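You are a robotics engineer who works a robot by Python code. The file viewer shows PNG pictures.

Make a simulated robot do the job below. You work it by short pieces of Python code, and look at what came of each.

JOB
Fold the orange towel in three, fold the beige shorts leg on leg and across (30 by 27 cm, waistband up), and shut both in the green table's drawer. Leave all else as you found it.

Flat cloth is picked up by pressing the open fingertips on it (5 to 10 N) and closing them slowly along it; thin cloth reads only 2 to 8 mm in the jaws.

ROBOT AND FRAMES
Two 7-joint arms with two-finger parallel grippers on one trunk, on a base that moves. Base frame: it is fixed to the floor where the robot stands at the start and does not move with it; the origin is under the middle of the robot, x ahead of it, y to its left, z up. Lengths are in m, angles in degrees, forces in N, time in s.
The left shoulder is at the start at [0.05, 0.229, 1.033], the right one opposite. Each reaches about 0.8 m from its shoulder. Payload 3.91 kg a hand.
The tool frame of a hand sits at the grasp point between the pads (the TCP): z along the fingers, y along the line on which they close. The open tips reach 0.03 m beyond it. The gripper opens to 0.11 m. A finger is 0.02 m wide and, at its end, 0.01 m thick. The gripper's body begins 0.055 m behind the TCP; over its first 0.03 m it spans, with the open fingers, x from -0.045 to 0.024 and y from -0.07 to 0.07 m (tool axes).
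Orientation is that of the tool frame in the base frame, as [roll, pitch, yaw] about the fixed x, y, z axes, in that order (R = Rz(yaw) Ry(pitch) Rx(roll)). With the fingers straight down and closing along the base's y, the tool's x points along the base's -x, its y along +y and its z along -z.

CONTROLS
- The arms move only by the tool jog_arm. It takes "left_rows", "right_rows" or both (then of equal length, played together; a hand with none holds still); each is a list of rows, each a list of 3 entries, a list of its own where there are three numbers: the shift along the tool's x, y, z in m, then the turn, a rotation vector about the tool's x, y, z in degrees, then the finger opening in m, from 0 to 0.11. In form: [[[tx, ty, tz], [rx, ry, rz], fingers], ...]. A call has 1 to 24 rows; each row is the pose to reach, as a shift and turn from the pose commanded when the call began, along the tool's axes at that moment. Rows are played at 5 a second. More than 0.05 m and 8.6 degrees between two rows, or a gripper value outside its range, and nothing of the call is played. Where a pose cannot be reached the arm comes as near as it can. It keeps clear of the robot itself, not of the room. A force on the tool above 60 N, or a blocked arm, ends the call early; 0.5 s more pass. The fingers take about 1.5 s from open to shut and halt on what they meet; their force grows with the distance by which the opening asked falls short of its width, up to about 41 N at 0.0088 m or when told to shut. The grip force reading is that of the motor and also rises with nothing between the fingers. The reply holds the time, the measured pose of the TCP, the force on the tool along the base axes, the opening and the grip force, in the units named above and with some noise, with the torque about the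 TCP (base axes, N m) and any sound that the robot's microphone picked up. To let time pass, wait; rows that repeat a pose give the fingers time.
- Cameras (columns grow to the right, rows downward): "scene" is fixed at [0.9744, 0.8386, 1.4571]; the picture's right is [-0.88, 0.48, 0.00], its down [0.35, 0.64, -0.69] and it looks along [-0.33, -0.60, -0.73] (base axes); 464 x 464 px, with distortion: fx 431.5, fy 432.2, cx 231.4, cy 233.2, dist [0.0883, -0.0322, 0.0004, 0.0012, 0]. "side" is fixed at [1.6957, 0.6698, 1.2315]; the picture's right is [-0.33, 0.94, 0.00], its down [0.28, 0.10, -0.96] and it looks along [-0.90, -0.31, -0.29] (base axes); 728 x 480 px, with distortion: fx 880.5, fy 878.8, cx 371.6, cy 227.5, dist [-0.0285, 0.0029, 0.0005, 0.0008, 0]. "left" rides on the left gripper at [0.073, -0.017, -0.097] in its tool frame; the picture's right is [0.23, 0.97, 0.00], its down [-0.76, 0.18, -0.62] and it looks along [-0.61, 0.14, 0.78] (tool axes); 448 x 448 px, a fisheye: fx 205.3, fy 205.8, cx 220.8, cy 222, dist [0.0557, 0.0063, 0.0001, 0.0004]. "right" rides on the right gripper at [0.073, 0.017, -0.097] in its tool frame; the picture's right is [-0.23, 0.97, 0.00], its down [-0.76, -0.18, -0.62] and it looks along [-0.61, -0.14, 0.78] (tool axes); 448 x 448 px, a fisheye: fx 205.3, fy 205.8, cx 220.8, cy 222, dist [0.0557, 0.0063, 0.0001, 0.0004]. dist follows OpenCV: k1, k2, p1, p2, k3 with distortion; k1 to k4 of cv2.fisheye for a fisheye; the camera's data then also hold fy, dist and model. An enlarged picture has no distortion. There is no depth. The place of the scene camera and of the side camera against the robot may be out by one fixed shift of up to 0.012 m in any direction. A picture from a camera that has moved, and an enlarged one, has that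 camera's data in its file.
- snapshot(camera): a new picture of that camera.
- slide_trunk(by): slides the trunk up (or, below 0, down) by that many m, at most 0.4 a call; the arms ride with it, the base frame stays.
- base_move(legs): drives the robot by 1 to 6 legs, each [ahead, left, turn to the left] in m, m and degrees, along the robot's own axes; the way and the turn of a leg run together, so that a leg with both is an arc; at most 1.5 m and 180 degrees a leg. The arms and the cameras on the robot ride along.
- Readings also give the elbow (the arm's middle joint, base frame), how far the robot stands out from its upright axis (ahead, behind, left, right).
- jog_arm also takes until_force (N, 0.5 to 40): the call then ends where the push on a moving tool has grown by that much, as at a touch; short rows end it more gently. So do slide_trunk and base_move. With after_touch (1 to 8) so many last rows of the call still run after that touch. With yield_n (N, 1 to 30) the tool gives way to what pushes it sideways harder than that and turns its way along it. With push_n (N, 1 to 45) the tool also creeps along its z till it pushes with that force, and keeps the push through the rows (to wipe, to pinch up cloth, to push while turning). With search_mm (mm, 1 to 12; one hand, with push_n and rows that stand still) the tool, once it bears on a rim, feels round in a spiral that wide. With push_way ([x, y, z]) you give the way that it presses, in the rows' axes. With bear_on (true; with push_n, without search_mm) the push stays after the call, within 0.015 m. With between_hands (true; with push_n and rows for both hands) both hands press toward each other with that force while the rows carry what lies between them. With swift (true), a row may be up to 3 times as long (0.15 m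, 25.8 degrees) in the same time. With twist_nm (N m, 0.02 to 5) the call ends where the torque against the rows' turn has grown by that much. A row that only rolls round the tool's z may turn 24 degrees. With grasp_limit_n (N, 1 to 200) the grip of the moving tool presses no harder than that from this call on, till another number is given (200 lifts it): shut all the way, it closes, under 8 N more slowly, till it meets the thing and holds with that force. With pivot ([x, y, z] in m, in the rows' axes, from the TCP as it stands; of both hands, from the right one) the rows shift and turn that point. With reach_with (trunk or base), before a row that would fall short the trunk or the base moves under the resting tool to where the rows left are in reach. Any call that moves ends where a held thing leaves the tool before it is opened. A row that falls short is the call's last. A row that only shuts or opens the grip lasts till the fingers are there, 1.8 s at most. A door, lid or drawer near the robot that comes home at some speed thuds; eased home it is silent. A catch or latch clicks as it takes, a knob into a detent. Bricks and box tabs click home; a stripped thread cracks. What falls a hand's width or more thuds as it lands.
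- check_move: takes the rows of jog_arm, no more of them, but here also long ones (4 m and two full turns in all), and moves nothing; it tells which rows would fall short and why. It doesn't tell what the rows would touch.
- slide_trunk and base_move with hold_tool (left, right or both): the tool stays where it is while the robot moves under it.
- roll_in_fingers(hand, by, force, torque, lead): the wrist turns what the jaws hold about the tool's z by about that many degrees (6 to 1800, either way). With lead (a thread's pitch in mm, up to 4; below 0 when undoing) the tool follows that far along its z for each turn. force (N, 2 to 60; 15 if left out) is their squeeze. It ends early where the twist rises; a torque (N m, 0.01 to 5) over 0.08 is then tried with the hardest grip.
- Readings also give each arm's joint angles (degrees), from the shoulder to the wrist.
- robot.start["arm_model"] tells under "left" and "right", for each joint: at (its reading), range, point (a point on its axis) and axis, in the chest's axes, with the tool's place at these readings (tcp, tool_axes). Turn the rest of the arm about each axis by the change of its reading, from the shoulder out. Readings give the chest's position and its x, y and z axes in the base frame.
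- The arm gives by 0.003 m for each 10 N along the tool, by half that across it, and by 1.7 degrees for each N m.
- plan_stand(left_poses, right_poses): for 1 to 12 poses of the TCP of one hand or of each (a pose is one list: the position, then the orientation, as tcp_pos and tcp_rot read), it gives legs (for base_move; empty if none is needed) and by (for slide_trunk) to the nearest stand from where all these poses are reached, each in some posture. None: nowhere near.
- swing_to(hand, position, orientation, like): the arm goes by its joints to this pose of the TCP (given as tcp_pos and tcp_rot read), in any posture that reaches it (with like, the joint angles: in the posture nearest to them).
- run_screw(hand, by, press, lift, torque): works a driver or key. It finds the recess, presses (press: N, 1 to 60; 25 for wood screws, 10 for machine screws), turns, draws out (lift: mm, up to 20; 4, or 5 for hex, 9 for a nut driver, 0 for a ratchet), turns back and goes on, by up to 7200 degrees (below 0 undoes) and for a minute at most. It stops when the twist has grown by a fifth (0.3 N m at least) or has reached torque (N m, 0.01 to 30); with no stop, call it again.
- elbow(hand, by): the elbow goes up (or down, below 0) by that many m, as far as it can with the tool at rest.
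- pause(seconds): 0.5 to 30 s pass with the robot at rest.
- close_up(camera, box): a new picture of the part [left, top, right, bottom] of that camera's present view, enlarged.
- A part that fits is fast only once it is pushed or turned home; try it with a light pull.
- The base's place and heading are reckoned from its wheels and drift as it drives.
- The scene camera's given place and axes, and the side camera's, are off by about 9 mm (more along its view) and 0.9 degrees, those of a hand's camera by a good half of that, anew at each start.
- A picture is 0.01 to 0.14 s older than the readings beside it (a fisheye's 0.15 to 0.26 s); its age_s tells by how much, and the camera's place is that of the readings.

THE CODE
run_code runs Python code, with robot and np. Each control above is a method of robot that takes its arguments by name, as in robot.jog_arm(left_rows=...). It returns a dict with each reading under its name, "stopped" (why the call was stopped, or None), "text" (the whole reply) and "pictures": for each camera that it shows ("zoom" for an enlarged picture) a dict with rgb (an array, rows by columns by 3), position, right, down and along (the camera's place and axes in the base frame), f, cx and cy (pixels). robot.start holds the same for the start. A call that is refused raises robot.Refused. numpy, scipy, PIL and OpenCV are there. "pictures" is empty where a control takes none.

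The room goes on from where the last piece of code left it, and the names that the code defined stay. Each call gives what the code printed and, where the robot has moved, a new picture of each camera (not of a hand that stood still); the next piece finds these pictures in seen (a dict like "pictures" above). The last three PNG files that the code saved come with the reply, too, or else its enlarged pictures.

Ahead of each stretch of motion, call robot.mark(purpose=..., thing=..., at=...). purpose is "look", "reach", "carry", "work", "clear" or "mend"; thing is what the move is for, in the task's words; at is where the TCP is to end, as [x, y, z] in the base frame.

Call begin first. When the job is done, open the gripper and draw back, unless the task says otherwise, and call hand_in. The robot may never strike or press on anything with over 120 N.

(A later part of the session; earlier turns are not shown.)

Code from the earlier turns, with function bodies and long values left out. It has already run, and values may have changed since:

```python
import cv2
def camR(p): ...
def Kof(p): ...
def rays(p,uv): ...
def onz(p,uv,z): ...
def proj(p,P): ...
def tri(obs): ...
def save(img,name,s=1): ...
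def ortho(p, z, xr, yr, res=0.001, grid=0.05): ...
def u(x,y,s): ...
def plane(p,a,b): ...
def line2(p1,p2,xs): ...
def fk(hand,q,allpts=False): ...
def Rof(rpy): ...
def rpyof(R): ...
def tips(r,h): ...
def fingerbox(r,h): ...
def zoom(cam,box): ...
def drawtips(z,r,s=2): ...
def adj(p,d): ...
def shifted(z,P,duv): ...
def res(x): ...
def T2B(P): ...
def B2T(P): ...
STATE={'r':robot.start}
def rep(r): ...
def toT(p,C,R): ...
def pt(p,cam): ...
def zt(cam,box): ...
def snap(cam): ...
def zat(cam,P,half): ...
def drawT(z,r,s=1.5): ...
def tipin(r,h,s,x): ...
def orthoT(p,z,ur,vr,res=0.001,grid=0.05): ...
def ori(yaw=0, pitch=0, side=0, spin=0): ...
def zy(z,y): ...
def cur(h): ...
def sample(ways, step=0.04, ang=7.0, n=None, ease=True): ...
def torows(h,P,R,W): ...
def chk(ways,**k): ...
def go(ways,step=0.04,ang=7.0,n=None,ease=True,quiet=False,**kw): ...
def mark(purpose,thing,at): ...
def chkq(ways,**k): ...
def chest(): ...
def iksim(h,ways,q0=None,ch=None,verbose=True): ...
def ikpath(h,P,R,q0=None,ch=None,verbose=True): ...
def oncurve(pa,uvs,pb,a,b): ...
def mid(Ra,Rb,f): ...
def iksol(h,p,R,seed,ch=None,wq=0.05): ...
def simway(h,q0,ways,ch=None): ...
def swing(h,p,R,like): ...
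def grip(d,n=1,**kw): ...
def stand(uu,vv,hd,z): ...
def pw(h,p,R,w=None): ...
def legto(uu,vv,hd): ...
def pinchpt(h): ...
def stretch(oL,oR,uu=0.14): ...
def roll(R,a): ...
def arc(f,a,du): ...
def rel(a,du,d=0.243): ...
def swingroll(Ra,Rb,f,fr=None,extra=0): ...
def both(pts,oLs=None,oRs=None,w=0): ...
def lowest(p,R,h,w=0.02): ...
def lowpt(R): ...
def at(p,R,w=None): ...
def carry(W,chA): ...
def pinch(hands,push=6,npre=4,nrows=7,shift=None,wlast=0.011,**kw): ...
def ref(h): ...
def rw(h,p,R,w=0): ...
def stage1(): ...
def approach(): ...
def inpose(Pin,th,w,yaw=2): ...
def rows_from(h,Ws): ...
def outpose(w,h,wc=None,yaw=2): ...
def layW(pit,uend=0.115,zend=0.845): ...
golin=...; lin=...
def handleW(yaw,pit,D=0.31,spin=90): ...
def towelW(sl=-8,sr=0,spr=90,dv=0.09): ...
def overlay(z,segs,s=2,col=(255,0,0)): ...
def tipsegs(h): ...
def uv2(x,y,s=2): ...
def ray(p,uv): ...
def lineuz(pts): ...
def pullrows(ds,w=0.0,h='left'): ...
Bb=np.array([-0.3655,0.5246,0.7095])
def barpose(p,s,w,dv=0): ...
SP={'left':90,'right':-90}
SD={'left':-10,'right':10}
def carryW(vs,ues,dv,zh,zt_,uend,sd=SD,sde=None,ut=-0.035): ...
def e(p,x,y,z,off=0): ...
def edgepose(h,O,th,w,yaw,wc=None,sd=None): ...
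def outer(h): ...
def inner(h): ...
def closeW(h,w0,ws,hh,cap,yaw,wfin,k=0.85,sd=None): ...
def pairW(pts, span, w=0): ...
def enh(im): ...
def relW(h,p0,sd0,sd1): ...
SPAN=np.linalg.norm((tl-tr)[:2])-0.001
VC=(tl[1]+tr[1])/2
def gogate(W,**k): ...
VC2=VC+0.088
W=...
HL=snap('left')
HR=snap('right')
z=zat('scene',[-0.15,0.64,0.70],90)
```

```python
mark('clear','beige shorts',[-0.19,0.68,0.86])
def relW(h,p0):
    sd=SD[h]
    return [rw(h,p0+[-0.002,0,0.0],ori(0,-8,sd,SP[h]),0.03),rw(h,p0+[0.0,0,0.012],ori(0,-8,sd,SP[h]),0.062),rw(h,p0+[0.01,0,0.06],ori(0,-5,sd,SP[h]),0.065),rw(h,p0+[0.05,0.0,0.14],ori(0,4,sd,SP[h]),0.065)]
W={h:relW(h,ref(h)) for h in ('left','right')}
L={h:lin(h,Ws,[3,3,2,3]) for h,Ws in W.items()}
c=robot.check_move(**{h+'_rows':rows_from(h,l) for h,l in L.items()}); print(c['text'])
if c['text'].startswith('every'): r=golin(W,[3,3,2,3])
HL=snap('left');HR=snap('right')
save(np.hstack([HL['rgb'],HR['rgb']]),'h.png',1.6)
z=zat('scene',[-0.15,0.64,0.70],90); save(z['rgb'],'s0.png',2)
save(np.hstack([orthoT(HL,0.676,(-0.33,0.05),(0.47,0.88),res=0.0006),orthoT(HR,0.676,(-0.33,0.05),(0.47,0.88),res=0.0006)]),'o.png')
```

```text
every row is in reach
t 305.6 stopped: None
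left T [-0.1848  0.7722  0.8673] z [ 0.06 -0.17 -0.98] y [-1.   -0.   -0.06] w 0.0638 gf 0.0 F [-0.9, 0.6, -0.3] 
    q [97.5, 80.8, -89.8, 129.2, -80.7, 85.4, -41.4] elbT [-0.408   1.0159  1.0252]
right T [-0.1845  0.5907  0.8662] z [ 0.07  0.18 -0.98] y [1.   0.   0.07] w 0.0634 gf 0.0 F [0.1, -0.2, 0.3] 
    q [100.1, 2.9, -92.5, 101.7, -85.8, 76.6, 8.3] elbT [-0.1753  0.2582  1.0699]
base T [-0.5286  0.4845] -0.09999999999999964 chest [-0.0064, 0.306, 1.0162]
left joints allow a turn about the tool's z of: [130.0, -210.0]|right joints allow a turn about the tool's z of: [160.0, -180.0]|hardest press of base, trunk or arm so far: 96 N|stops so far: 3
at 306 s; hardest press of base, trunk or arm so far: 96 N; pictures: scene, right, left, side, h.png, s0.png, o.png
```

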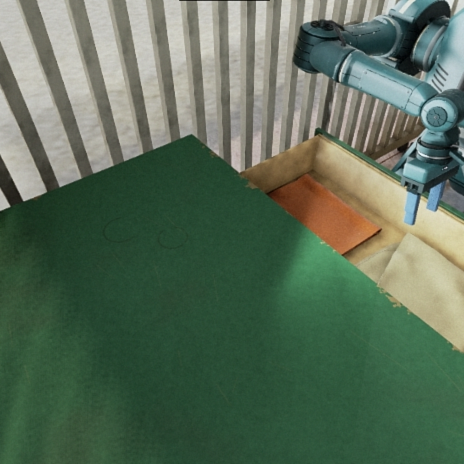

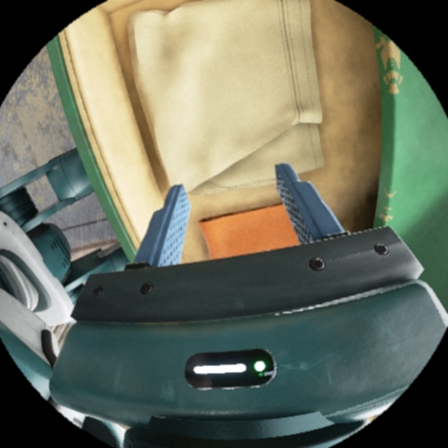

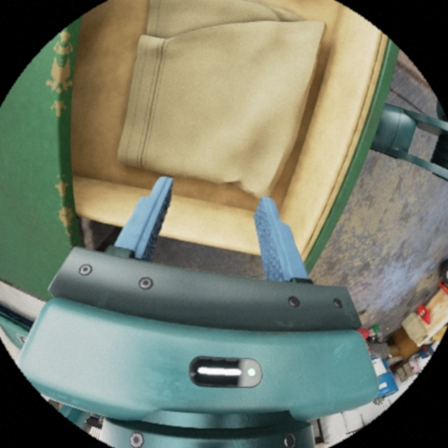

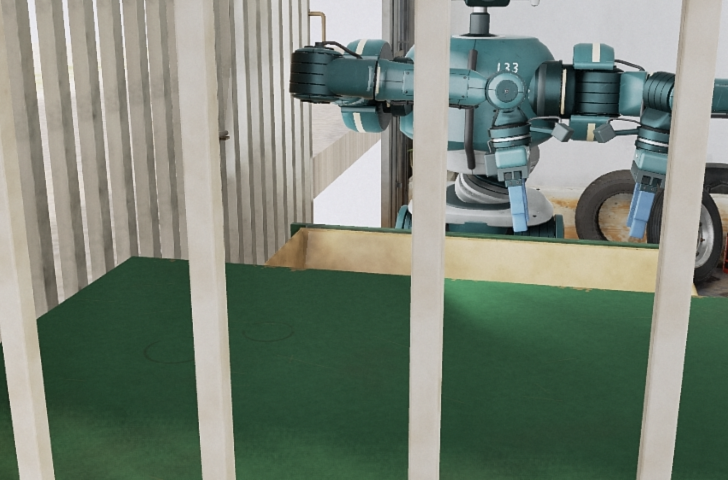

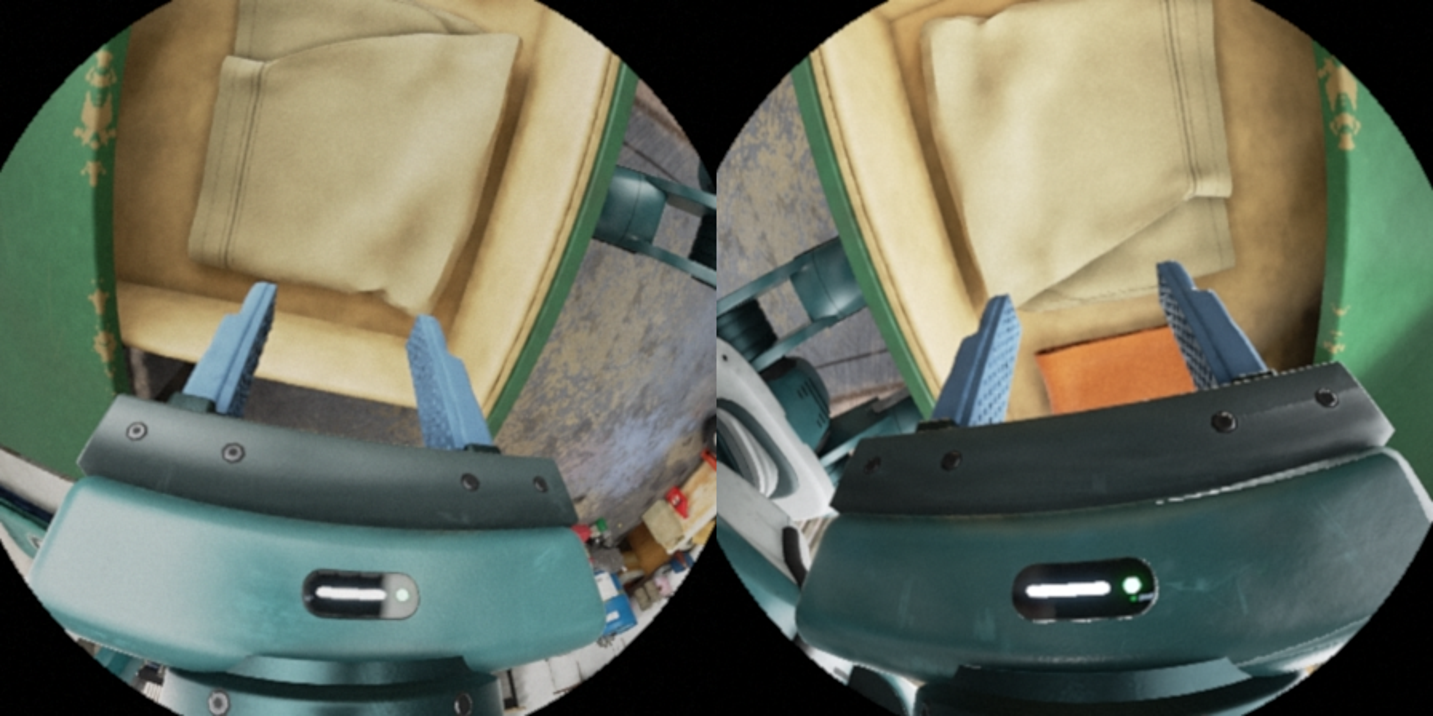

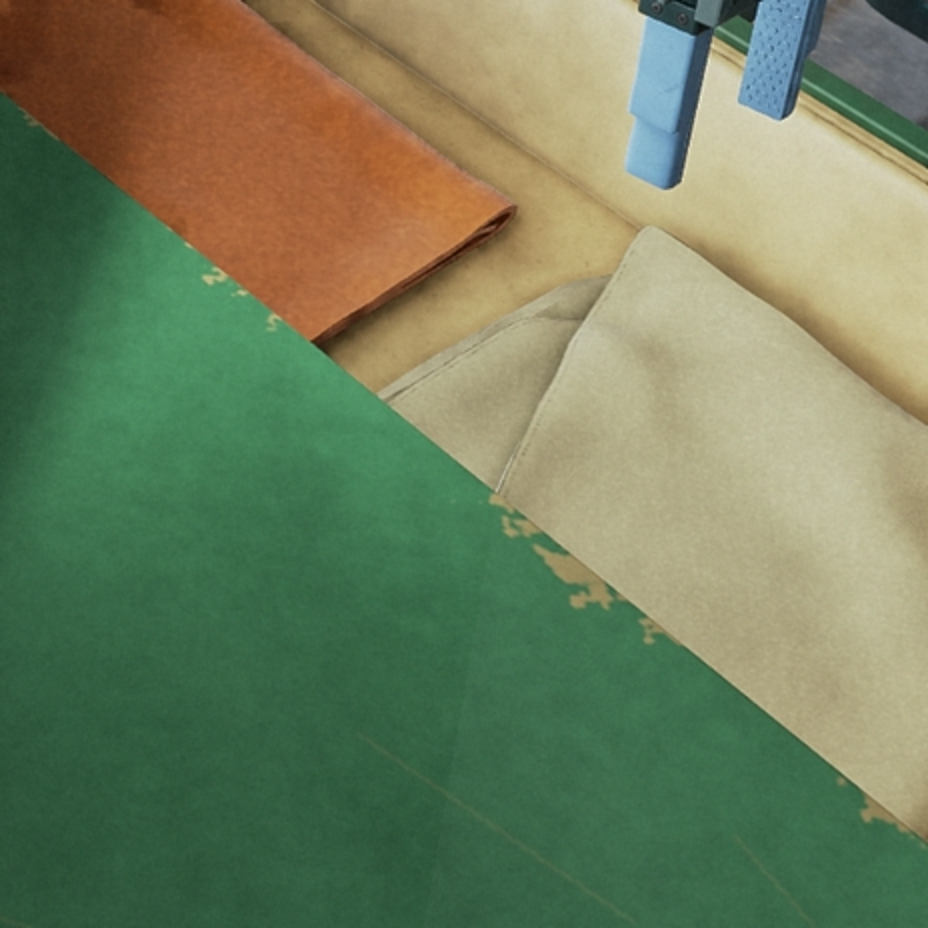

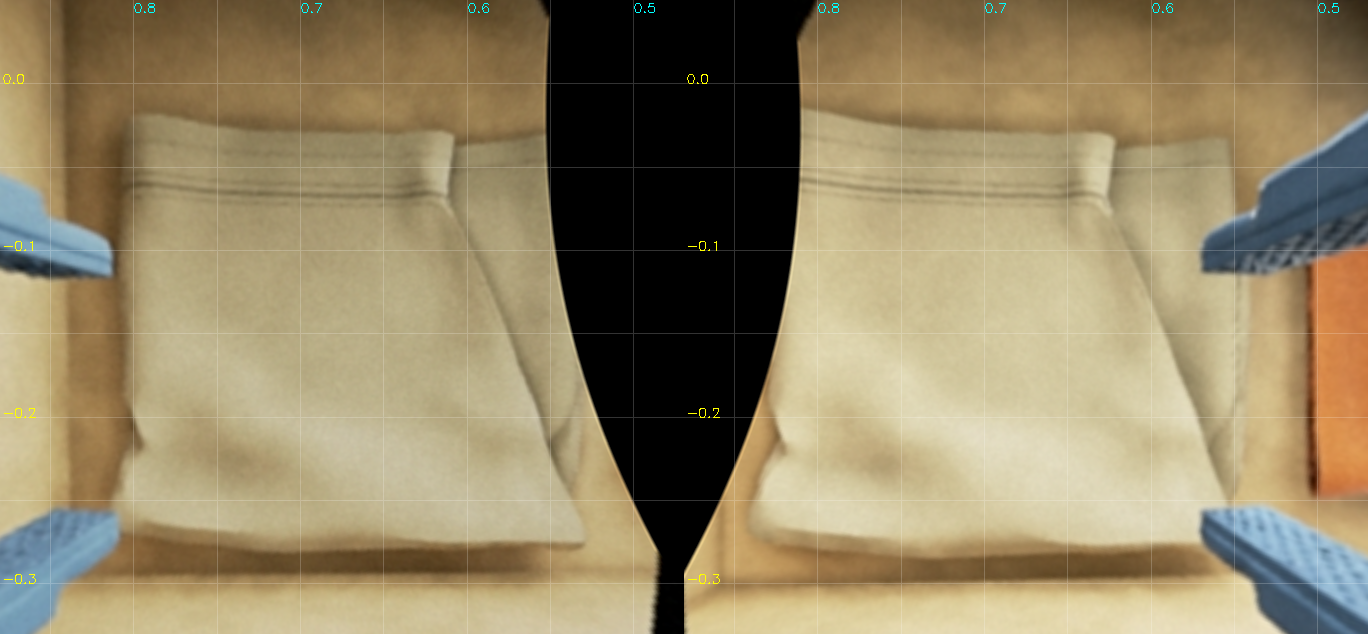

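```python
def enh(im,g=0.9):
    im=im.astype(float); lo,hi=np.percentile(im,2),np.percentile(im,98); return np.clip((im-lo)/(hi-lo),0,1)**g*255
B1=zat('left',[-0.13,0.79,0.68],75); B2=zat('right',[-0.13,0.58,0.68],75); B3=zat('right',[-0.1,0.74,0.68],75)
save(enh(B1['rgb']),'a1.png',2); save(enh(B2['rgb']),'a2.png',2); save(enh(B3['rgb']),'a3.png',2)
```

```text
at 306 s; hardest press of base, trunk or arm so far: 96 N; pictures: a1.png, a2.png, a3.png
```

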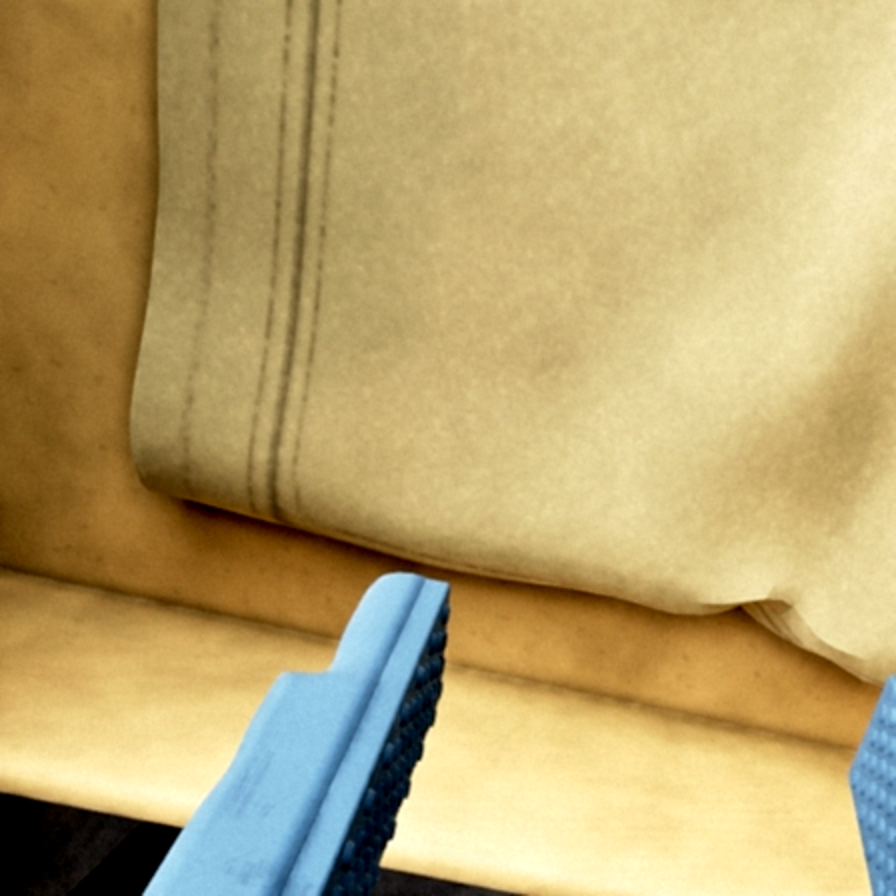

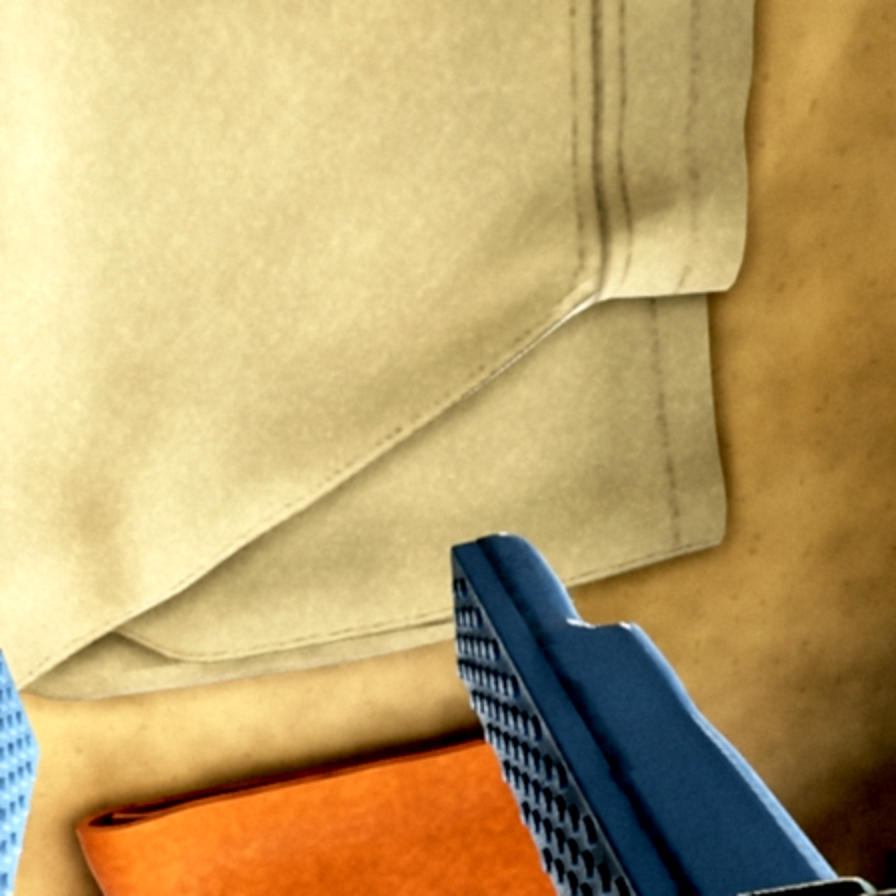

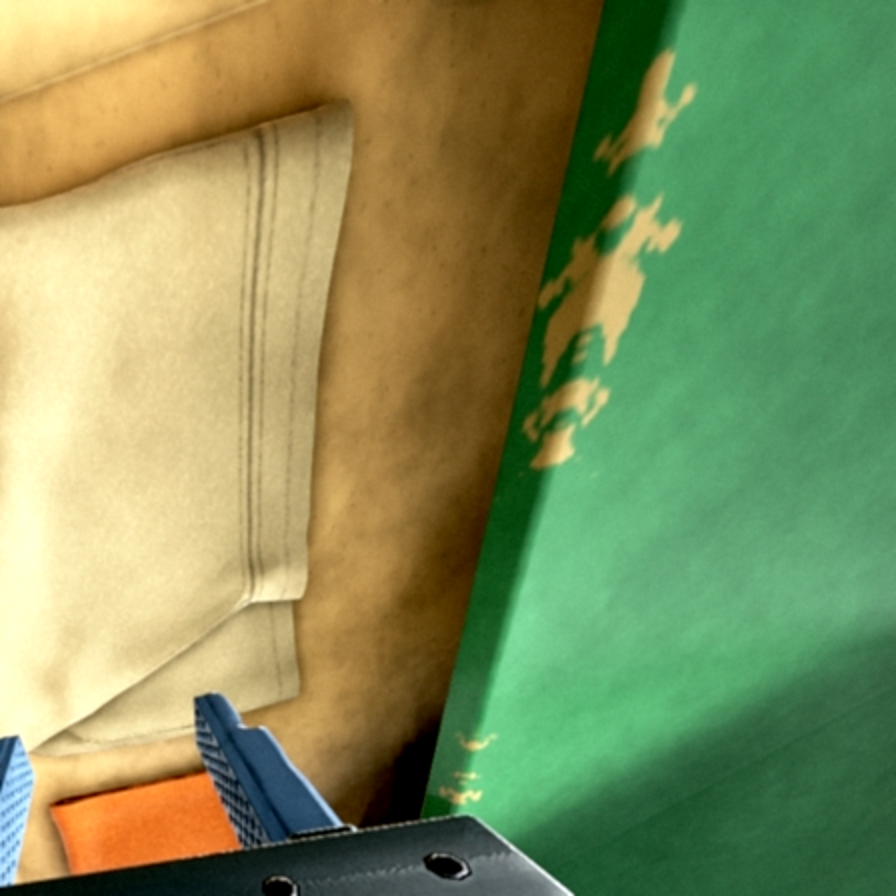

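```python
from scipy.ndimage import gaussian_filter
def tiles(cam,Ps,half): return [zat(cam,P,half) for P in Ps]
Ps=[[a,b,0.68] for a in (-0.06,-0.2) for b in (0.59,0.69,0.79)]
TL=tiles('left',Ps,55); TR=tiles('right',Ps,55)
res=0.0007; us=np.arange(0.03,-0.30,-res); vs=np.arange(0.85,0.49,-res); Vv,Uu=np.meshgrid(vs,us)
def mosaic(T,z):
    acc=np.zeros(Uu.shape); wt=np.zeros(Uu.shape)
    P=np.c_[Uu.ravel(),Vv.ravel(),np.full(Uu.size,z)]
    for p in T:
        if 'hp' not in p:
            g=p['rgb'].astype(np.float32); m=(g[...,2]<g[...,0]*0.95).astype(np.float32); g=np.log(g[...,:2].mean(2)+5)
            p['hp']=(gaussian_filter(g,1.2)-gaussian_filter(g,6)).astype(np.float32); p['m']=cv2.erode(m,np.ones((15,15)),borderValue=0)
        d=P-p['position']; zc=d@p['along']; x=(p['cx']+p['f']*(d@p['right'])/zc).reshape(Uu.shape).astype(np.float32); y=(p['cy']+p['f']*(d@p['down'])/zc).reshape(Uu.shape).astype(np.float32)
        m=cv2.remap(p['m'],x,y,cv2.INTER_NEAREST); acc+=cv2.remap(p['hp'],x,y,cv2.INTER_LINEAR)*m; wt+=m
    return acc/np.maximum(wt,1e-6),wt>0
print(TL[0].keys(), TL[0]['position'],TR[0]['position'])
zs=np.arange(0.645,0.735,0.0025)
MS=[(mosaic(TL,z_),mosaic(TR,z_)) for z_ in zs]
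def vol(sh):
    out=[]
    for (a,ma),(b,mb) in MS:
        b=np.roll(b,sh,0); g=lambda x: cv2.GaussianBlur(x,(0,0),11)
        out.append(g(a*b)/np.sqrt(g(a*a)*g(b*b)+1e-12)*(ma&mb))
    return np.array(out)
sc_={sh:vol(sh).max(0).mean() for sh in range(-8,9,2)}; print(sc_)
```

```text
dict_keys(['position', 'right', 'down', 'along', 'f', 'cx', 'cy', 'age_s', 'rgb']) [-0.1804  0.7101  0.9792] [-0.1805  0.6401  0.978 ]
{-8: np.float64(0.1903267185116734), -6: np.float64(0.2229408790016663), -4: np.float64(0.26391462662052), -2: np.float64(0.30874791321600525), 0: np.float64(0.3906303607838974), 2: np.float64(0.3680842535840352), 4: np.float64(0.2513174978864842), 6: np.float64(0.17718789782188457), 8: np.float64(0.14937102219418089)}
at 306 s; hardest press of base, trunk or arm so far: 96 N; pictures: 553_zoom.png, 555_zoom.png, 557_zoom.png
```

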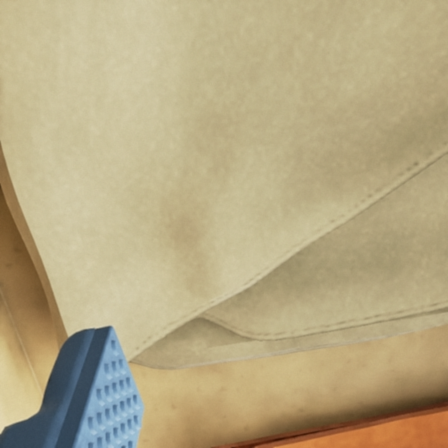

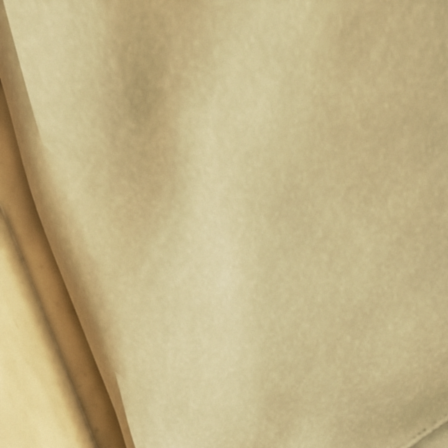

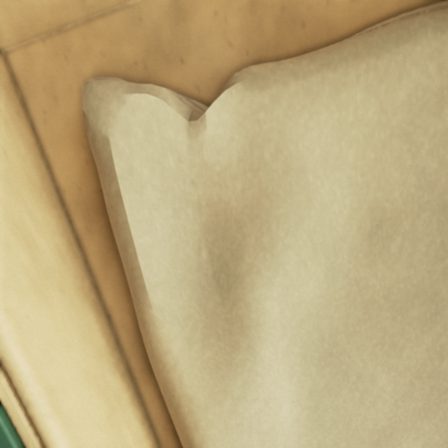

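```python
V3=np.maximum(np.maximum(vol(0),vol(1)),vol(2)); best=V3.argmax(0); conf=V3.max(0); H=zs[best]
img=cv2.applyColorMap(((H-0.645)/0.09*255).astype(np.uint8),cv2.COLORMAP_TURBO)[...,::-1].copy(); img[conf<0.25]=0
ob=orthoT(HR,0.68,(-0.30,0.03),(0.49,0.85),res=res)
save(np.hstack([img,ob[:img.shape[0]]]),'o.png',1.3)
np.set_printoptions(linewidth=200)
print('   v ',np.round(vs[::28],3))
for a in (0.01,-0.04,-0.06,-0.09,-0.12,-0.16,-0.2,-0.24,-0.26):
    i=int((0.03-a)/res); print('%6.2f'%a,np.where(conf[i,::28]>0.25,np.round(H[i,::28]*1000),0).astype(int))
```

```text
v  [0.85  0.83  0.811 0.791 0.772 0.752 0.732 0.713 0.693 0.674 0.654 0.634 0.615 0.595 0.576 0.556 0.536 0.517 0.497]
  0.01 [  0   0 675 648 722 720 717 717 717 717 717 715 717 715 725 645 645 645   0]
 -0.04 [  0   0 722 645 707 712 715 717 717 717 717 722 722 692 695 725   0   0   0]
 -0.06 [  0   0   0 657 662 660 660 727 727 727 727 722 722 707 725 725 715   0   0]
 -0.09 [  0   0 732 732 707 710 717 730 727 727 727 725 725 722 727   0   0   0   0]
 -0.12 [  0   0   0   0 732 732 732 730 727 727 727 727 730 727   0   0   0   0   0]
 -0.16 [  0   0   0   0   0 732 732 730 727 727 725 725 730 730 727   0   0   0   0]
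 -0.20 [  0   0   0   0   0   0   0 732 730 727 727 727 730 727 725 722   0   0   0]
 -0.24 [657   0   0   0 648   0   0   0   0 720 732 732 732 732   0   0 717   0   0]
 -0.26 [  0   0   0   0   0   0 665 675 667 682 720 732 712 712 677   0   0   0   0]
at 306 s; hardest press of base, trunk or arm so far: 96 N; pictures: o.png
```

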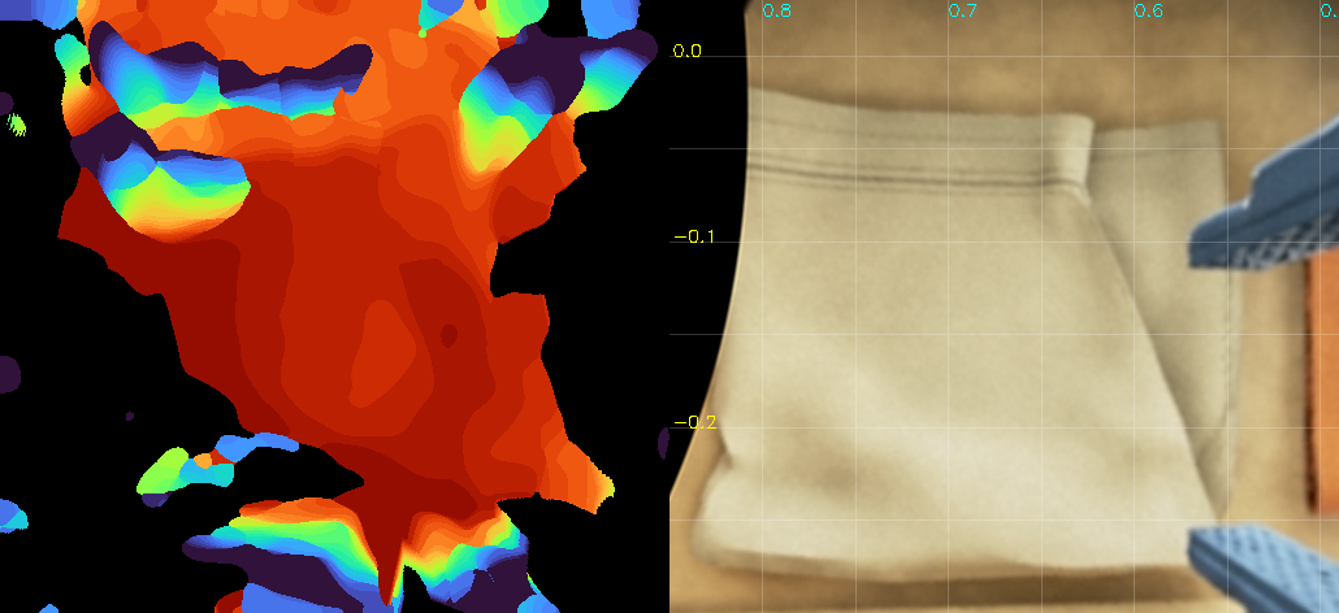

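```python
for p in TL: p['position']=np.array(p['position'])+np.array([0,0.0142,0])
zs=np.arange(0.654,0.73,0.002)
MS=[(mosaic(TL,z_),mosaic(TR,z_)) for z_ in zs]
V3=np.maximum(np.maximum(vol(0),vol(1)),vol(2)); best=V3.argmax(0); conf=V3.max(0); H=zs[best]
img=cv2.applyColorMap(np.clip((H-0.66)/0.06*255,0,255).astype(np.uint8),cv2.COLORMAP_TURBO)[...,::-1].copy(); img[conf<0.3]=0
save(np.hstack([img,ob[:img.shape[0]]]),'o.png',1.3)
print('   v ',np.round(vs[::28],3))
for a in (0.01,-0.04,-0.06,-0.09,-0.12,-0.16,-0.2,-0.24,-0.26):
    i=int((0.03-a)/res); print('%6.2f'%a,np.where(conf[i,::28]>0.3,np.round(H[i,::28]*1000),0).astype(int))
```

```text
v  [0.85  0.83  0.811 0.791 0.772 0.752 0.732 0.713 0.693 0.674 0.654 0.634 0.615 0.595 0.576 0.556 0.536 0.517 0.497]
  0.01 [656 664 674 672 670 668 666 664 664 664 662 664 662 668 666 674 670   0   0]
 -0.04 [  0 690 692 654 654 674 678 678 676 676 678 672 670 664 664 674 672 666   0]
 -0.06 [676 690 694 654 654 654 654 678 676 676 678 674 672 668 670 676 674   0   0]
 -0.09 [  0 690 692 696 684 682 680 678 678 676 678 678 678 672 668   0   0   0   0]
 -0.12 [  0   0 694 694 686 682 680 678 676 676 676 676 680 680 672 676   0   0   0]
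 -0.16 [  0   0 696 698 690 684 680 678 676 676 674 674 676 680 676 676   0   0   0]
 -0.20 [  0   0 708 708 696 694 692 682 678 676 676 676 680 680 676 674 672   0   0]
 -0.24 [  0 706 708   0 728 694 696 696 696 694 688 684 682 680 676 678 668 662   0]
 -0.26 [  0   0   0 728   0 728 728 662 666 666 692 692 682 688 680   0   0   0   0]
at 306 s; hardest press of base, trunk or arm so far: 96 N; pictures: o.png
```

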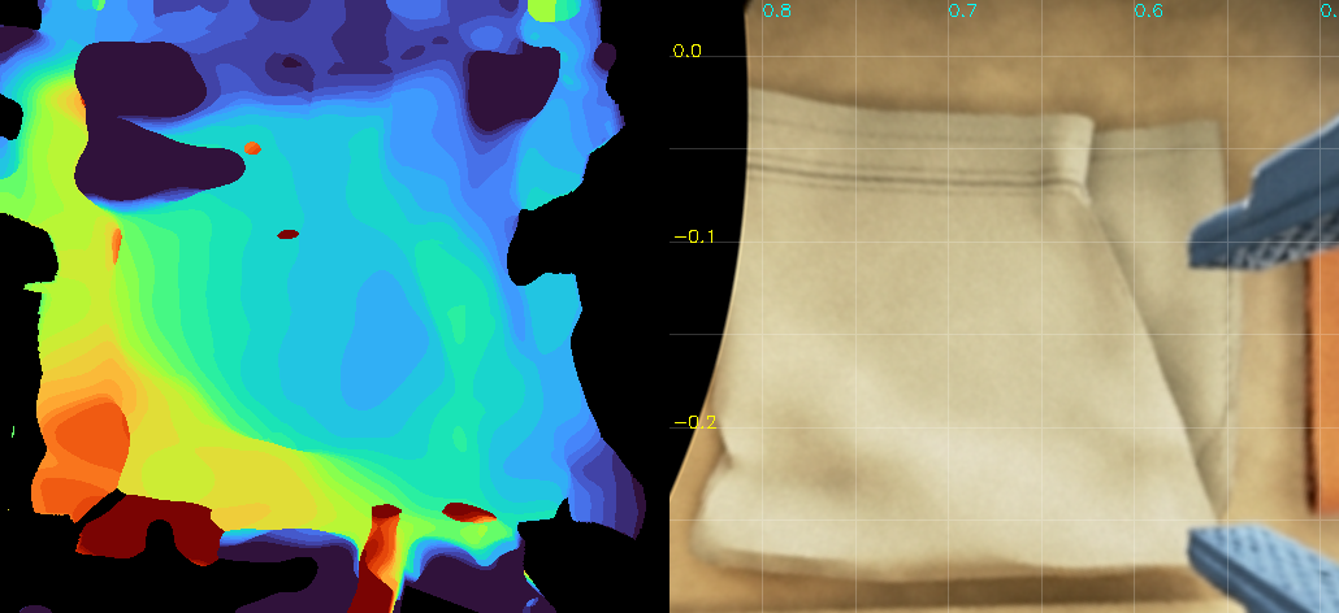

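```python
def barposeR(p,s,w,B=None,sp=-90):
    R=ori(0,p,0,sp); return (np.array(Bb if B is None else B)-R[:,2]*s,R,w)
Bs=Bb+np.array([0.3255,0,0])
WH={'right':[(np.array([-0.385,0.56,0.83]),ori(0,18,4,-90),0.04),barposeR(28,0.06,0.032),barposeR(40,0.028,0.03),barposeR(45,0.012,0.03),barposeR(45,0.012,0,(Bb+Bs)/2),barposeR(45,0.012,0,Bs),barposeR(45,0.08,0.03,Bs)]}
for st in (stand(-0.68,0.55,0,1.017),stand(-0.70,0.55,0,1.017),stand(-0.70,0.50,0,1.017)):
    print(st[0],chkq(carry(WH,st)))
```

```text
[-0.68   0.55   1.017] (20, 'every row is in reach')
[-0.7    0.55   1.017] (20, 'every row is in reach')
[-0.7    0.5    1.017] (20, 'every row is in reach')
at 306 s; hardest press of base, trunk or arm so far: 96 N; pictures: scene, side
```

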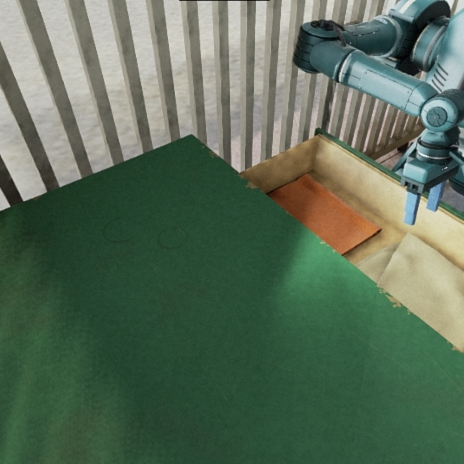

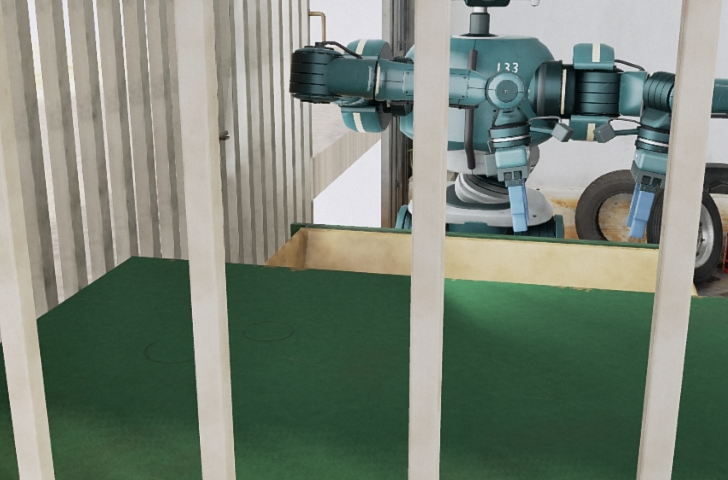

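```python
mark('reach','drawer',[-0.374,0.525,0.718])
leg=legto(-0.698,0.50,0); print(leg)
r=robot.base_move(legs=[leg]); STATE['r']=r; rep(r)
if not r['stopped']:
    r=gogate({'right':[(np.array([-0.385,0.56,0.84]),ori(0,15,5,-90),0.045),barposeR(28,0.07,0.032)]},step=0.03)
ZH=zt('right',[130,60,330,260])
segs=[(Bb+[0,-0.056,0],Bb+[0,0.058,0]),(Bb+[0,-0.056,0],Bb+[0.037,-0.056,0]),(Bb+[0,0.058,0],Bb+[0.037,0.058,0]),([-0.3285,0.4,0.775],[-0.3285,0.7,0.775]),([-0.3285,0.4,0.645],[-0.3285,0.7,0.645])]
save(overlay(ZH,segs+tipsegs('right')),'r0.png')
```

```text
[-0.16944084314826593, 0.015339316759555112, 0.09999999999999964]
t 307.4 stopped: None
left T [-0.3582  0.7898  0.8667] z [ 0.07 -0.17 -0.98] y [-1.   -0.   -0.07] w 0.0638 gf 0.0 F [-0.7, 0.3, -0.5] 
    q [97.4, 81.1, -89.8, 129.2, -80.7, 85.1, -41.7] elbT [-0.5845  1.0323  1.0251]
right T [-0.3569  0.6079  0.8655] z [ 0.06  0.18 -0.98] y [1.   0.01 0.07] w 0.0634 gf 0.1 F [0.1, 0.0, 0.4] 
    q [100.1, 3.0, -92.5, 101.8, -85.8, 76.6, 8.3] elbT [-0.3456  0.2749  1.0701]
base T [-0.7003  0.499 ] -0.09999999999999964 chest [-0.1789, 0.2997, 1.0163]
hardest press of base, trunk or arm so far: 96 N|stops so far: 3
6 every row is in reach
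t 309.8 stopped: None
left T [-0.3587  0.7899  0.8667] z [ 0.07 -0.17 -0.98] y [-1.   -0.   -0.07] w 0.0638 gf 0.1 F [-0.7, 0.4, -0.5] 
    q [97.4, 81.1, -89.8, 129.2, -80.7, 85.1, -41.7] elbT [-0.5852  1.0325  1.0251]
right T [-0.3975  0.5245  0.7708] z [ 0.47  0.   -0.88] y [0.88 0.   0.47] w 0.0331 gf 0.0 F [0.5, -0.3, 0.1] 
    q [101.0, -0.3, -113.1, 126.2, -117.5, 82.4, 41.6] elbT [-0.3465  0.291   1.0679]
base T [-0.7015  0.502 ] -0.09999999999999964 chest [-0.1794, 0.2996, 1.0162]
right joints allow a turn about the tool's z of: [150.0, -210.0]|hardest press of base, trunk or arm so far: 96 N|stops so far: 3
at 310 s; hardest press of base, trunk or arm so far: 96 N; pictures: scene, right, left, side, r0.png
```

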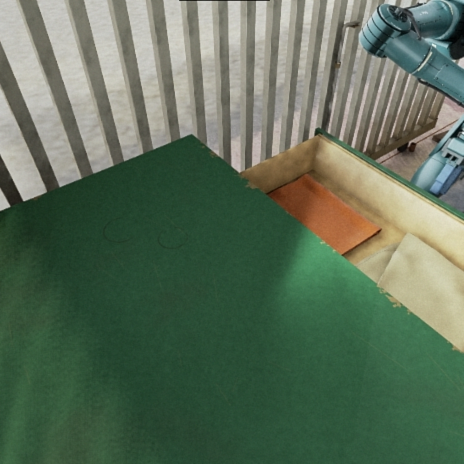

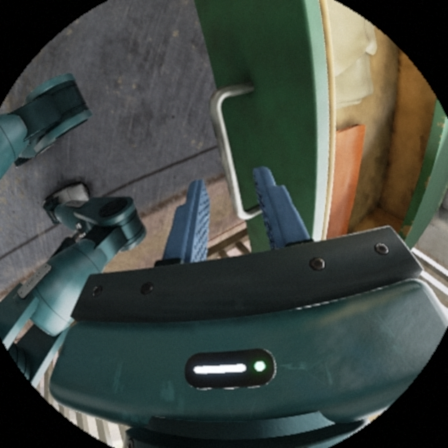

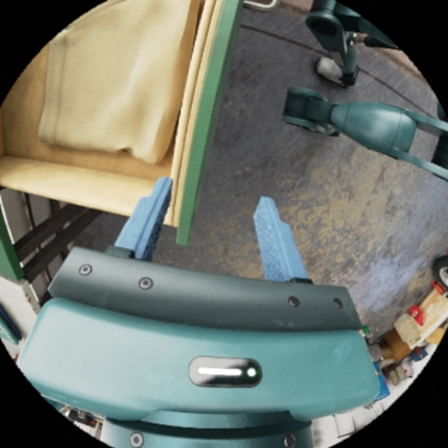

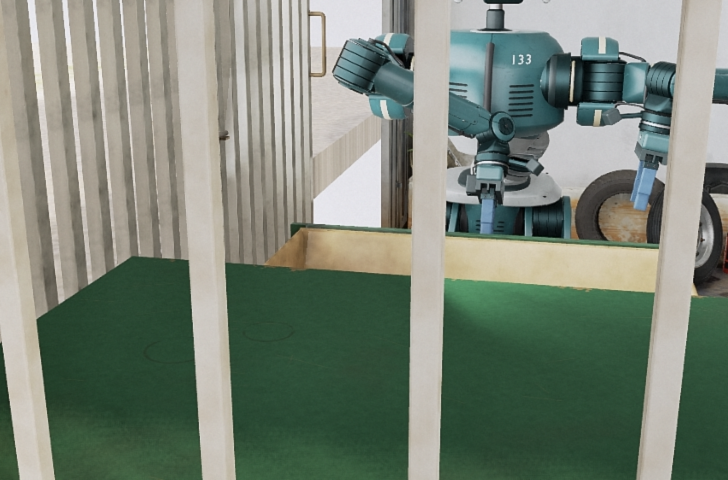

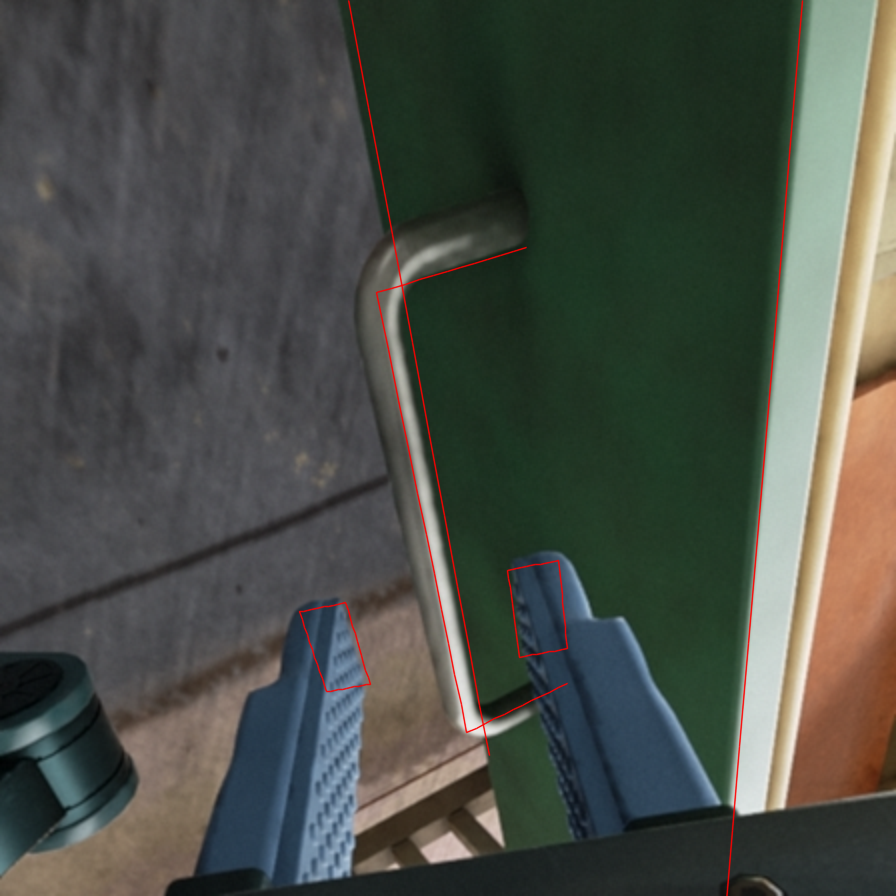

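```python
r=gogate({'right':[barposeR(40,0.03,0.03),barposeR(45,0.013,0.03)]},step=0.02)
if r and not r['stopped'] and np.linalg.norm(r['right_force'])<6:
    r=grip({'right':0.0})
    if 0.006<r['right_width']<0.014:
        U1=cur('right')[0].copy()
        mark('work','drawer',[-0.049,0.525,0.718])
        ds=-np.cumsum([0.006,0.014,0.02]+[0.024]*9+[0.02,0.013,0.006])
        print(ds[-1])
        r=robot.jog_arm(right_rows=pullrows(ds,h='right'),yield_n=8); rep(r)
        print('pushed',cur('right')[0]-U1)
save(np.hstack([snap('left')['rgb'],snap('right')['rgb']]),'h.png',1.6)
```

```text
4 every row is in reach
t 311.3 stopped: None
left T [-0.3588  0.79    0.8668] z [ 0.07 -0.17 -0.98] y [-1.   -0.   -0.07] w 0.0638 gf 0.0 F [-0.6, 0.2, -0.5] 
    q [97.4, 81.1, -89.8, 129.2, -80.7, 85.0, -41.7] elbT [-0.5852  1.0325  1.0251]
right T [-0.374   0.525   0.7194] z [ 0.71  0.   -0.7 ] y [ 0.7  -0.    0.71] w 0.03 gf 0.0 F [0.1, -0.4, -0.1] 
    q [95.7, -10.6, -128.1, 121.3, -137.2, 89.9, 55.8] elbT [-0.3508  0.344   1.0341]
base T [-0.7015  0.502 ] -0.09999999999999964 chest [-0.1795, 0.2996, 1.0165]
right joints allow a turn about the tool's z of: [150.0, -240.0]|hardest press of base, trunk or arm so far: 96 N|stops so far: 3
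t 312.0 stopped: None
left T [-0.3588  0.79    0.8668] z [ 0.07 -0.17 -0.98] y [-1.   -0.01 -0.07] w 0.0638 gf 0.1 F [-0.8, 0.3, -0.5] 
    q [97.4, 81.1, -89.8, 129.2, -80.7, 85.0, -41.7] elbT [-0.5852  1.0325  1.0251]
right T [-0.3749  0.5246  0.7191] z [ 0.71 -0.   -0.71] y [0.71 0.   0.71] w 0.0096 gf 40.9 F [-1.4, -1.4, 0.0] 
    q [95.7, -10.7, -128.0, 121.4, -136.9, 89.8, 55.5] elbT [-0.3508  0.344   1.0341]
base T [-0.7016  0.5019] -0.09999999999999964 chest [-0.1795, 0.2995, 1.0165]
right joints allow a turn about the tool's z of: [150.0, -240.0]|hardest press of base, trunk or arm so far: 96 N|stops so far: 3
-0.295
t 315.5 stopped: None
left T [-0.3593  0.7899  0.8675] z [ 0.07 -0.17 -0.98] y [-1.   -0.01 -0.07] w 0.0638 gf 0.1 F [-0.9, 0.2, -0.4] 
    q [97.4, 81.1, -89.8, 129.2, -80.7, 85.0, -41.7] elbT [-0.5852  1.0325  1.0251]
right T [-0.0853  0.5249  0.7206] z [ 0.7  -0.   -0.71] y [0.71 0.01 0.7 ] w 0.0096 gf 41.5 F [-12.8, -3.6, 3.6] 
    q [92.5, -3.6, -128.5, 67.8, -126.9, 49.8, 10.2] elbT [-0.3436  0.3067  1.018 ]
base T [-0.7015  0.502 ] -0.09999999999999964 chest [-0.1805, 0.2996, 1.0164]
right joints allow a turn about the tool's z of: [190.0, -190.0]|hardest press of base, trunk or arm so far: 96 N|stops so far: 3
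pushed [0.2896 0.0003 0.0015]
at 316 s; hardest press of base, trunk or arm so far: 96 N; pictures: scene, right, side, h.png
```

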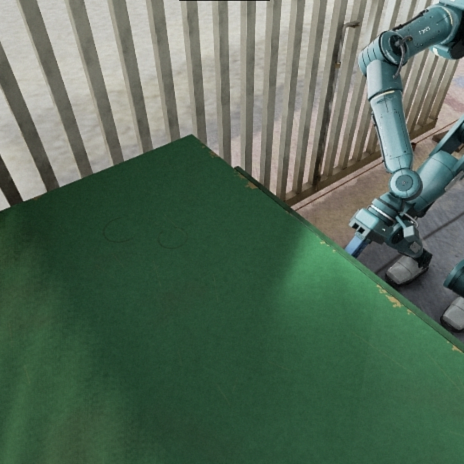

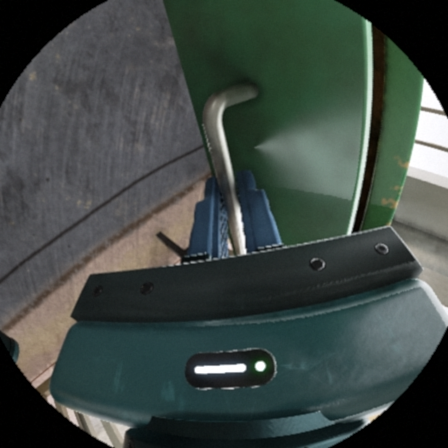

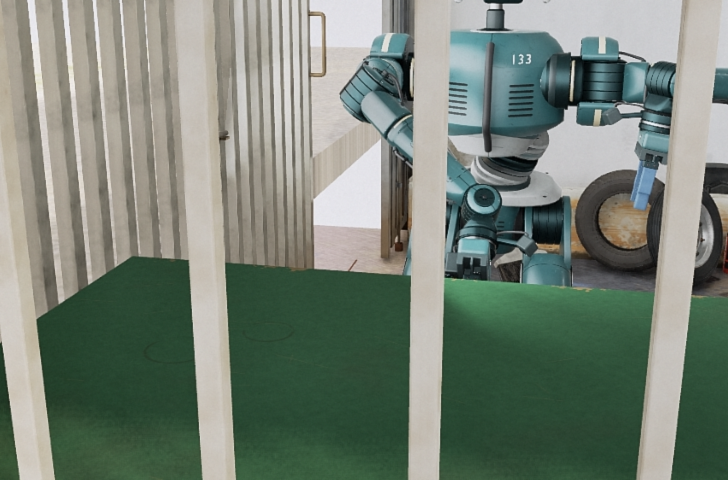

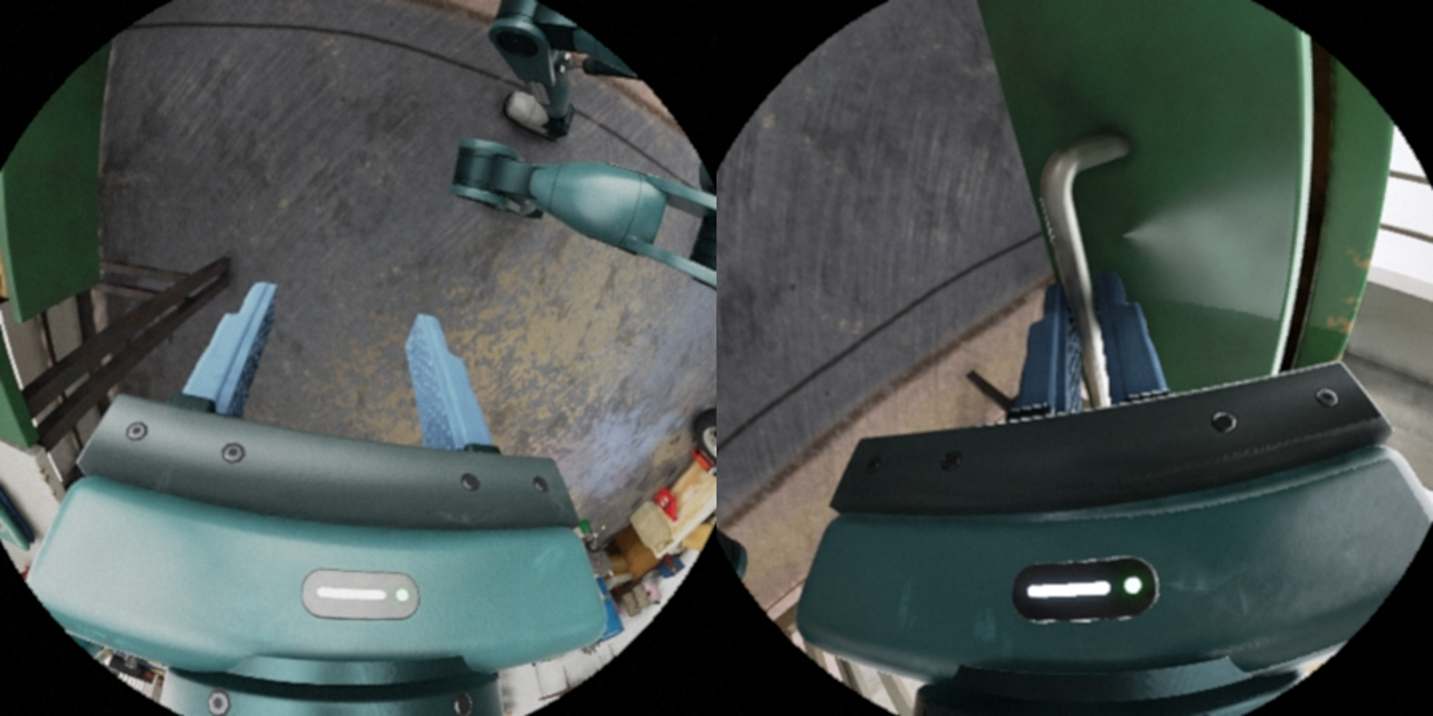

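```python
r=robot.jog_arm(right_rows=pullrows(-np.linspace(0,0.048,11)[1:],h='right'),until_force=10); rep(r)
print('pushed',cur('right')[0]-U1); print(r['text'])
```

```text
t 318.1 stopped: stopped in row 10 (right hand): the force on the tool changed by as much as was asked; the commanded pose now lies on the row's line, as far along as the tool got
left T [-0.3589  0.79    0.8673] z [ 0.07 -0.17 -0.98] y [-1.   -0.01 -0.07] w 0.0638 gf 0.0 F [-1.1, 0.3, -0.4] 
    q [97.3, 81.1, -89.8, 129.2, -80.7, 85.0, -41.7] elbT [-0.5852  1.0325  1.0251]
right T [-0.0481  0.5246  0.7202] z [ 0.7  -0.   -0.71] y [0.71 0.01 0.7 ] w 0.0096 gf 40.4 F [-3.8, -1.7, 2.3] 
    q [87.8, -5.0, -124.1, 55.4, -124.3, 47.0, -1.1] elbT [-0.3455  0.3151  0.9938]
base T [-0.7012  0.5021] -0.09999999999999964 chest [-0.1796, 0.2997, 1.0168]
right joints allow a turn about the tool's z of: [200.0, -180.0]|heard: thud|hardest press of base, trunk or arm so far: 96 N|stops so far: 3|stopped in row 10 (right hand): the force on the tool changed by as much as was asked; the commanded pose now lies on the row's line, as far along as the tool got
pushed [ 0.3268 -0.      0.0011]
t: 318.1
left_tcp_pos: [0.1244, 0.6304, 0.8673]
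left_tcp_rot: [-176.0, -9.9, -83.1]
left_force: [-1.1, 0.3, -0.4]
left_moment: [-0.04, -0.15, 0.03]
left_width: 0.0638
left_gripper_force: 0.0
left_joint angles: [97.3, 81.1, -89.8, 129.2, -80.7, 85.0, -41.7]
left_elbow: [-0.1309, 0.8421, 1.0251]
right_tcp_pos: [0.4664, 0.4066, 0.7202]
right_tcp_rot: [135.3, 0.5, 97.4]
right_force: [-3.8, -1.7, 2.3]
right_moment: [-0.08, 0.13, 0.07]
right_width: 0.0096
right_gripper_force: 40.4
right_joint angles: [87.8, -5.0, -124.1, 55.4, -124.3, 47.0, -1.1]
right_elbow: [0.198, 0.161, 0.9938]
right joints allow a turn about the tool's z of: [200.0, -180.0]
trunk travel left (down, up): [-0.237, 0.266]
robot x, y, heading: [-0.1786, 0.3013, 7.2]
stands out: [0.68, 0.3, 0.59, 0.3]
chest position: [-0.1796, 0.2997, 1.0168]
chest axes: [[0.9919, 0.1268, 0.0005], [-0.1268, 0.9919, 0.0], [-0.0005, -0.0001, 1.0]]
heard: thud
hardest press of base, trunk or arm so far: 96 N
stops so far: 3
stopped in row 10 (right hand): the force on the tool changed by as much as was asked; the commanded pose now lies on the row's line, as far along as the tool got
at 318 s; hardest press of base, trunk or arm so far: 96 N; pictures: scene, right, side
```

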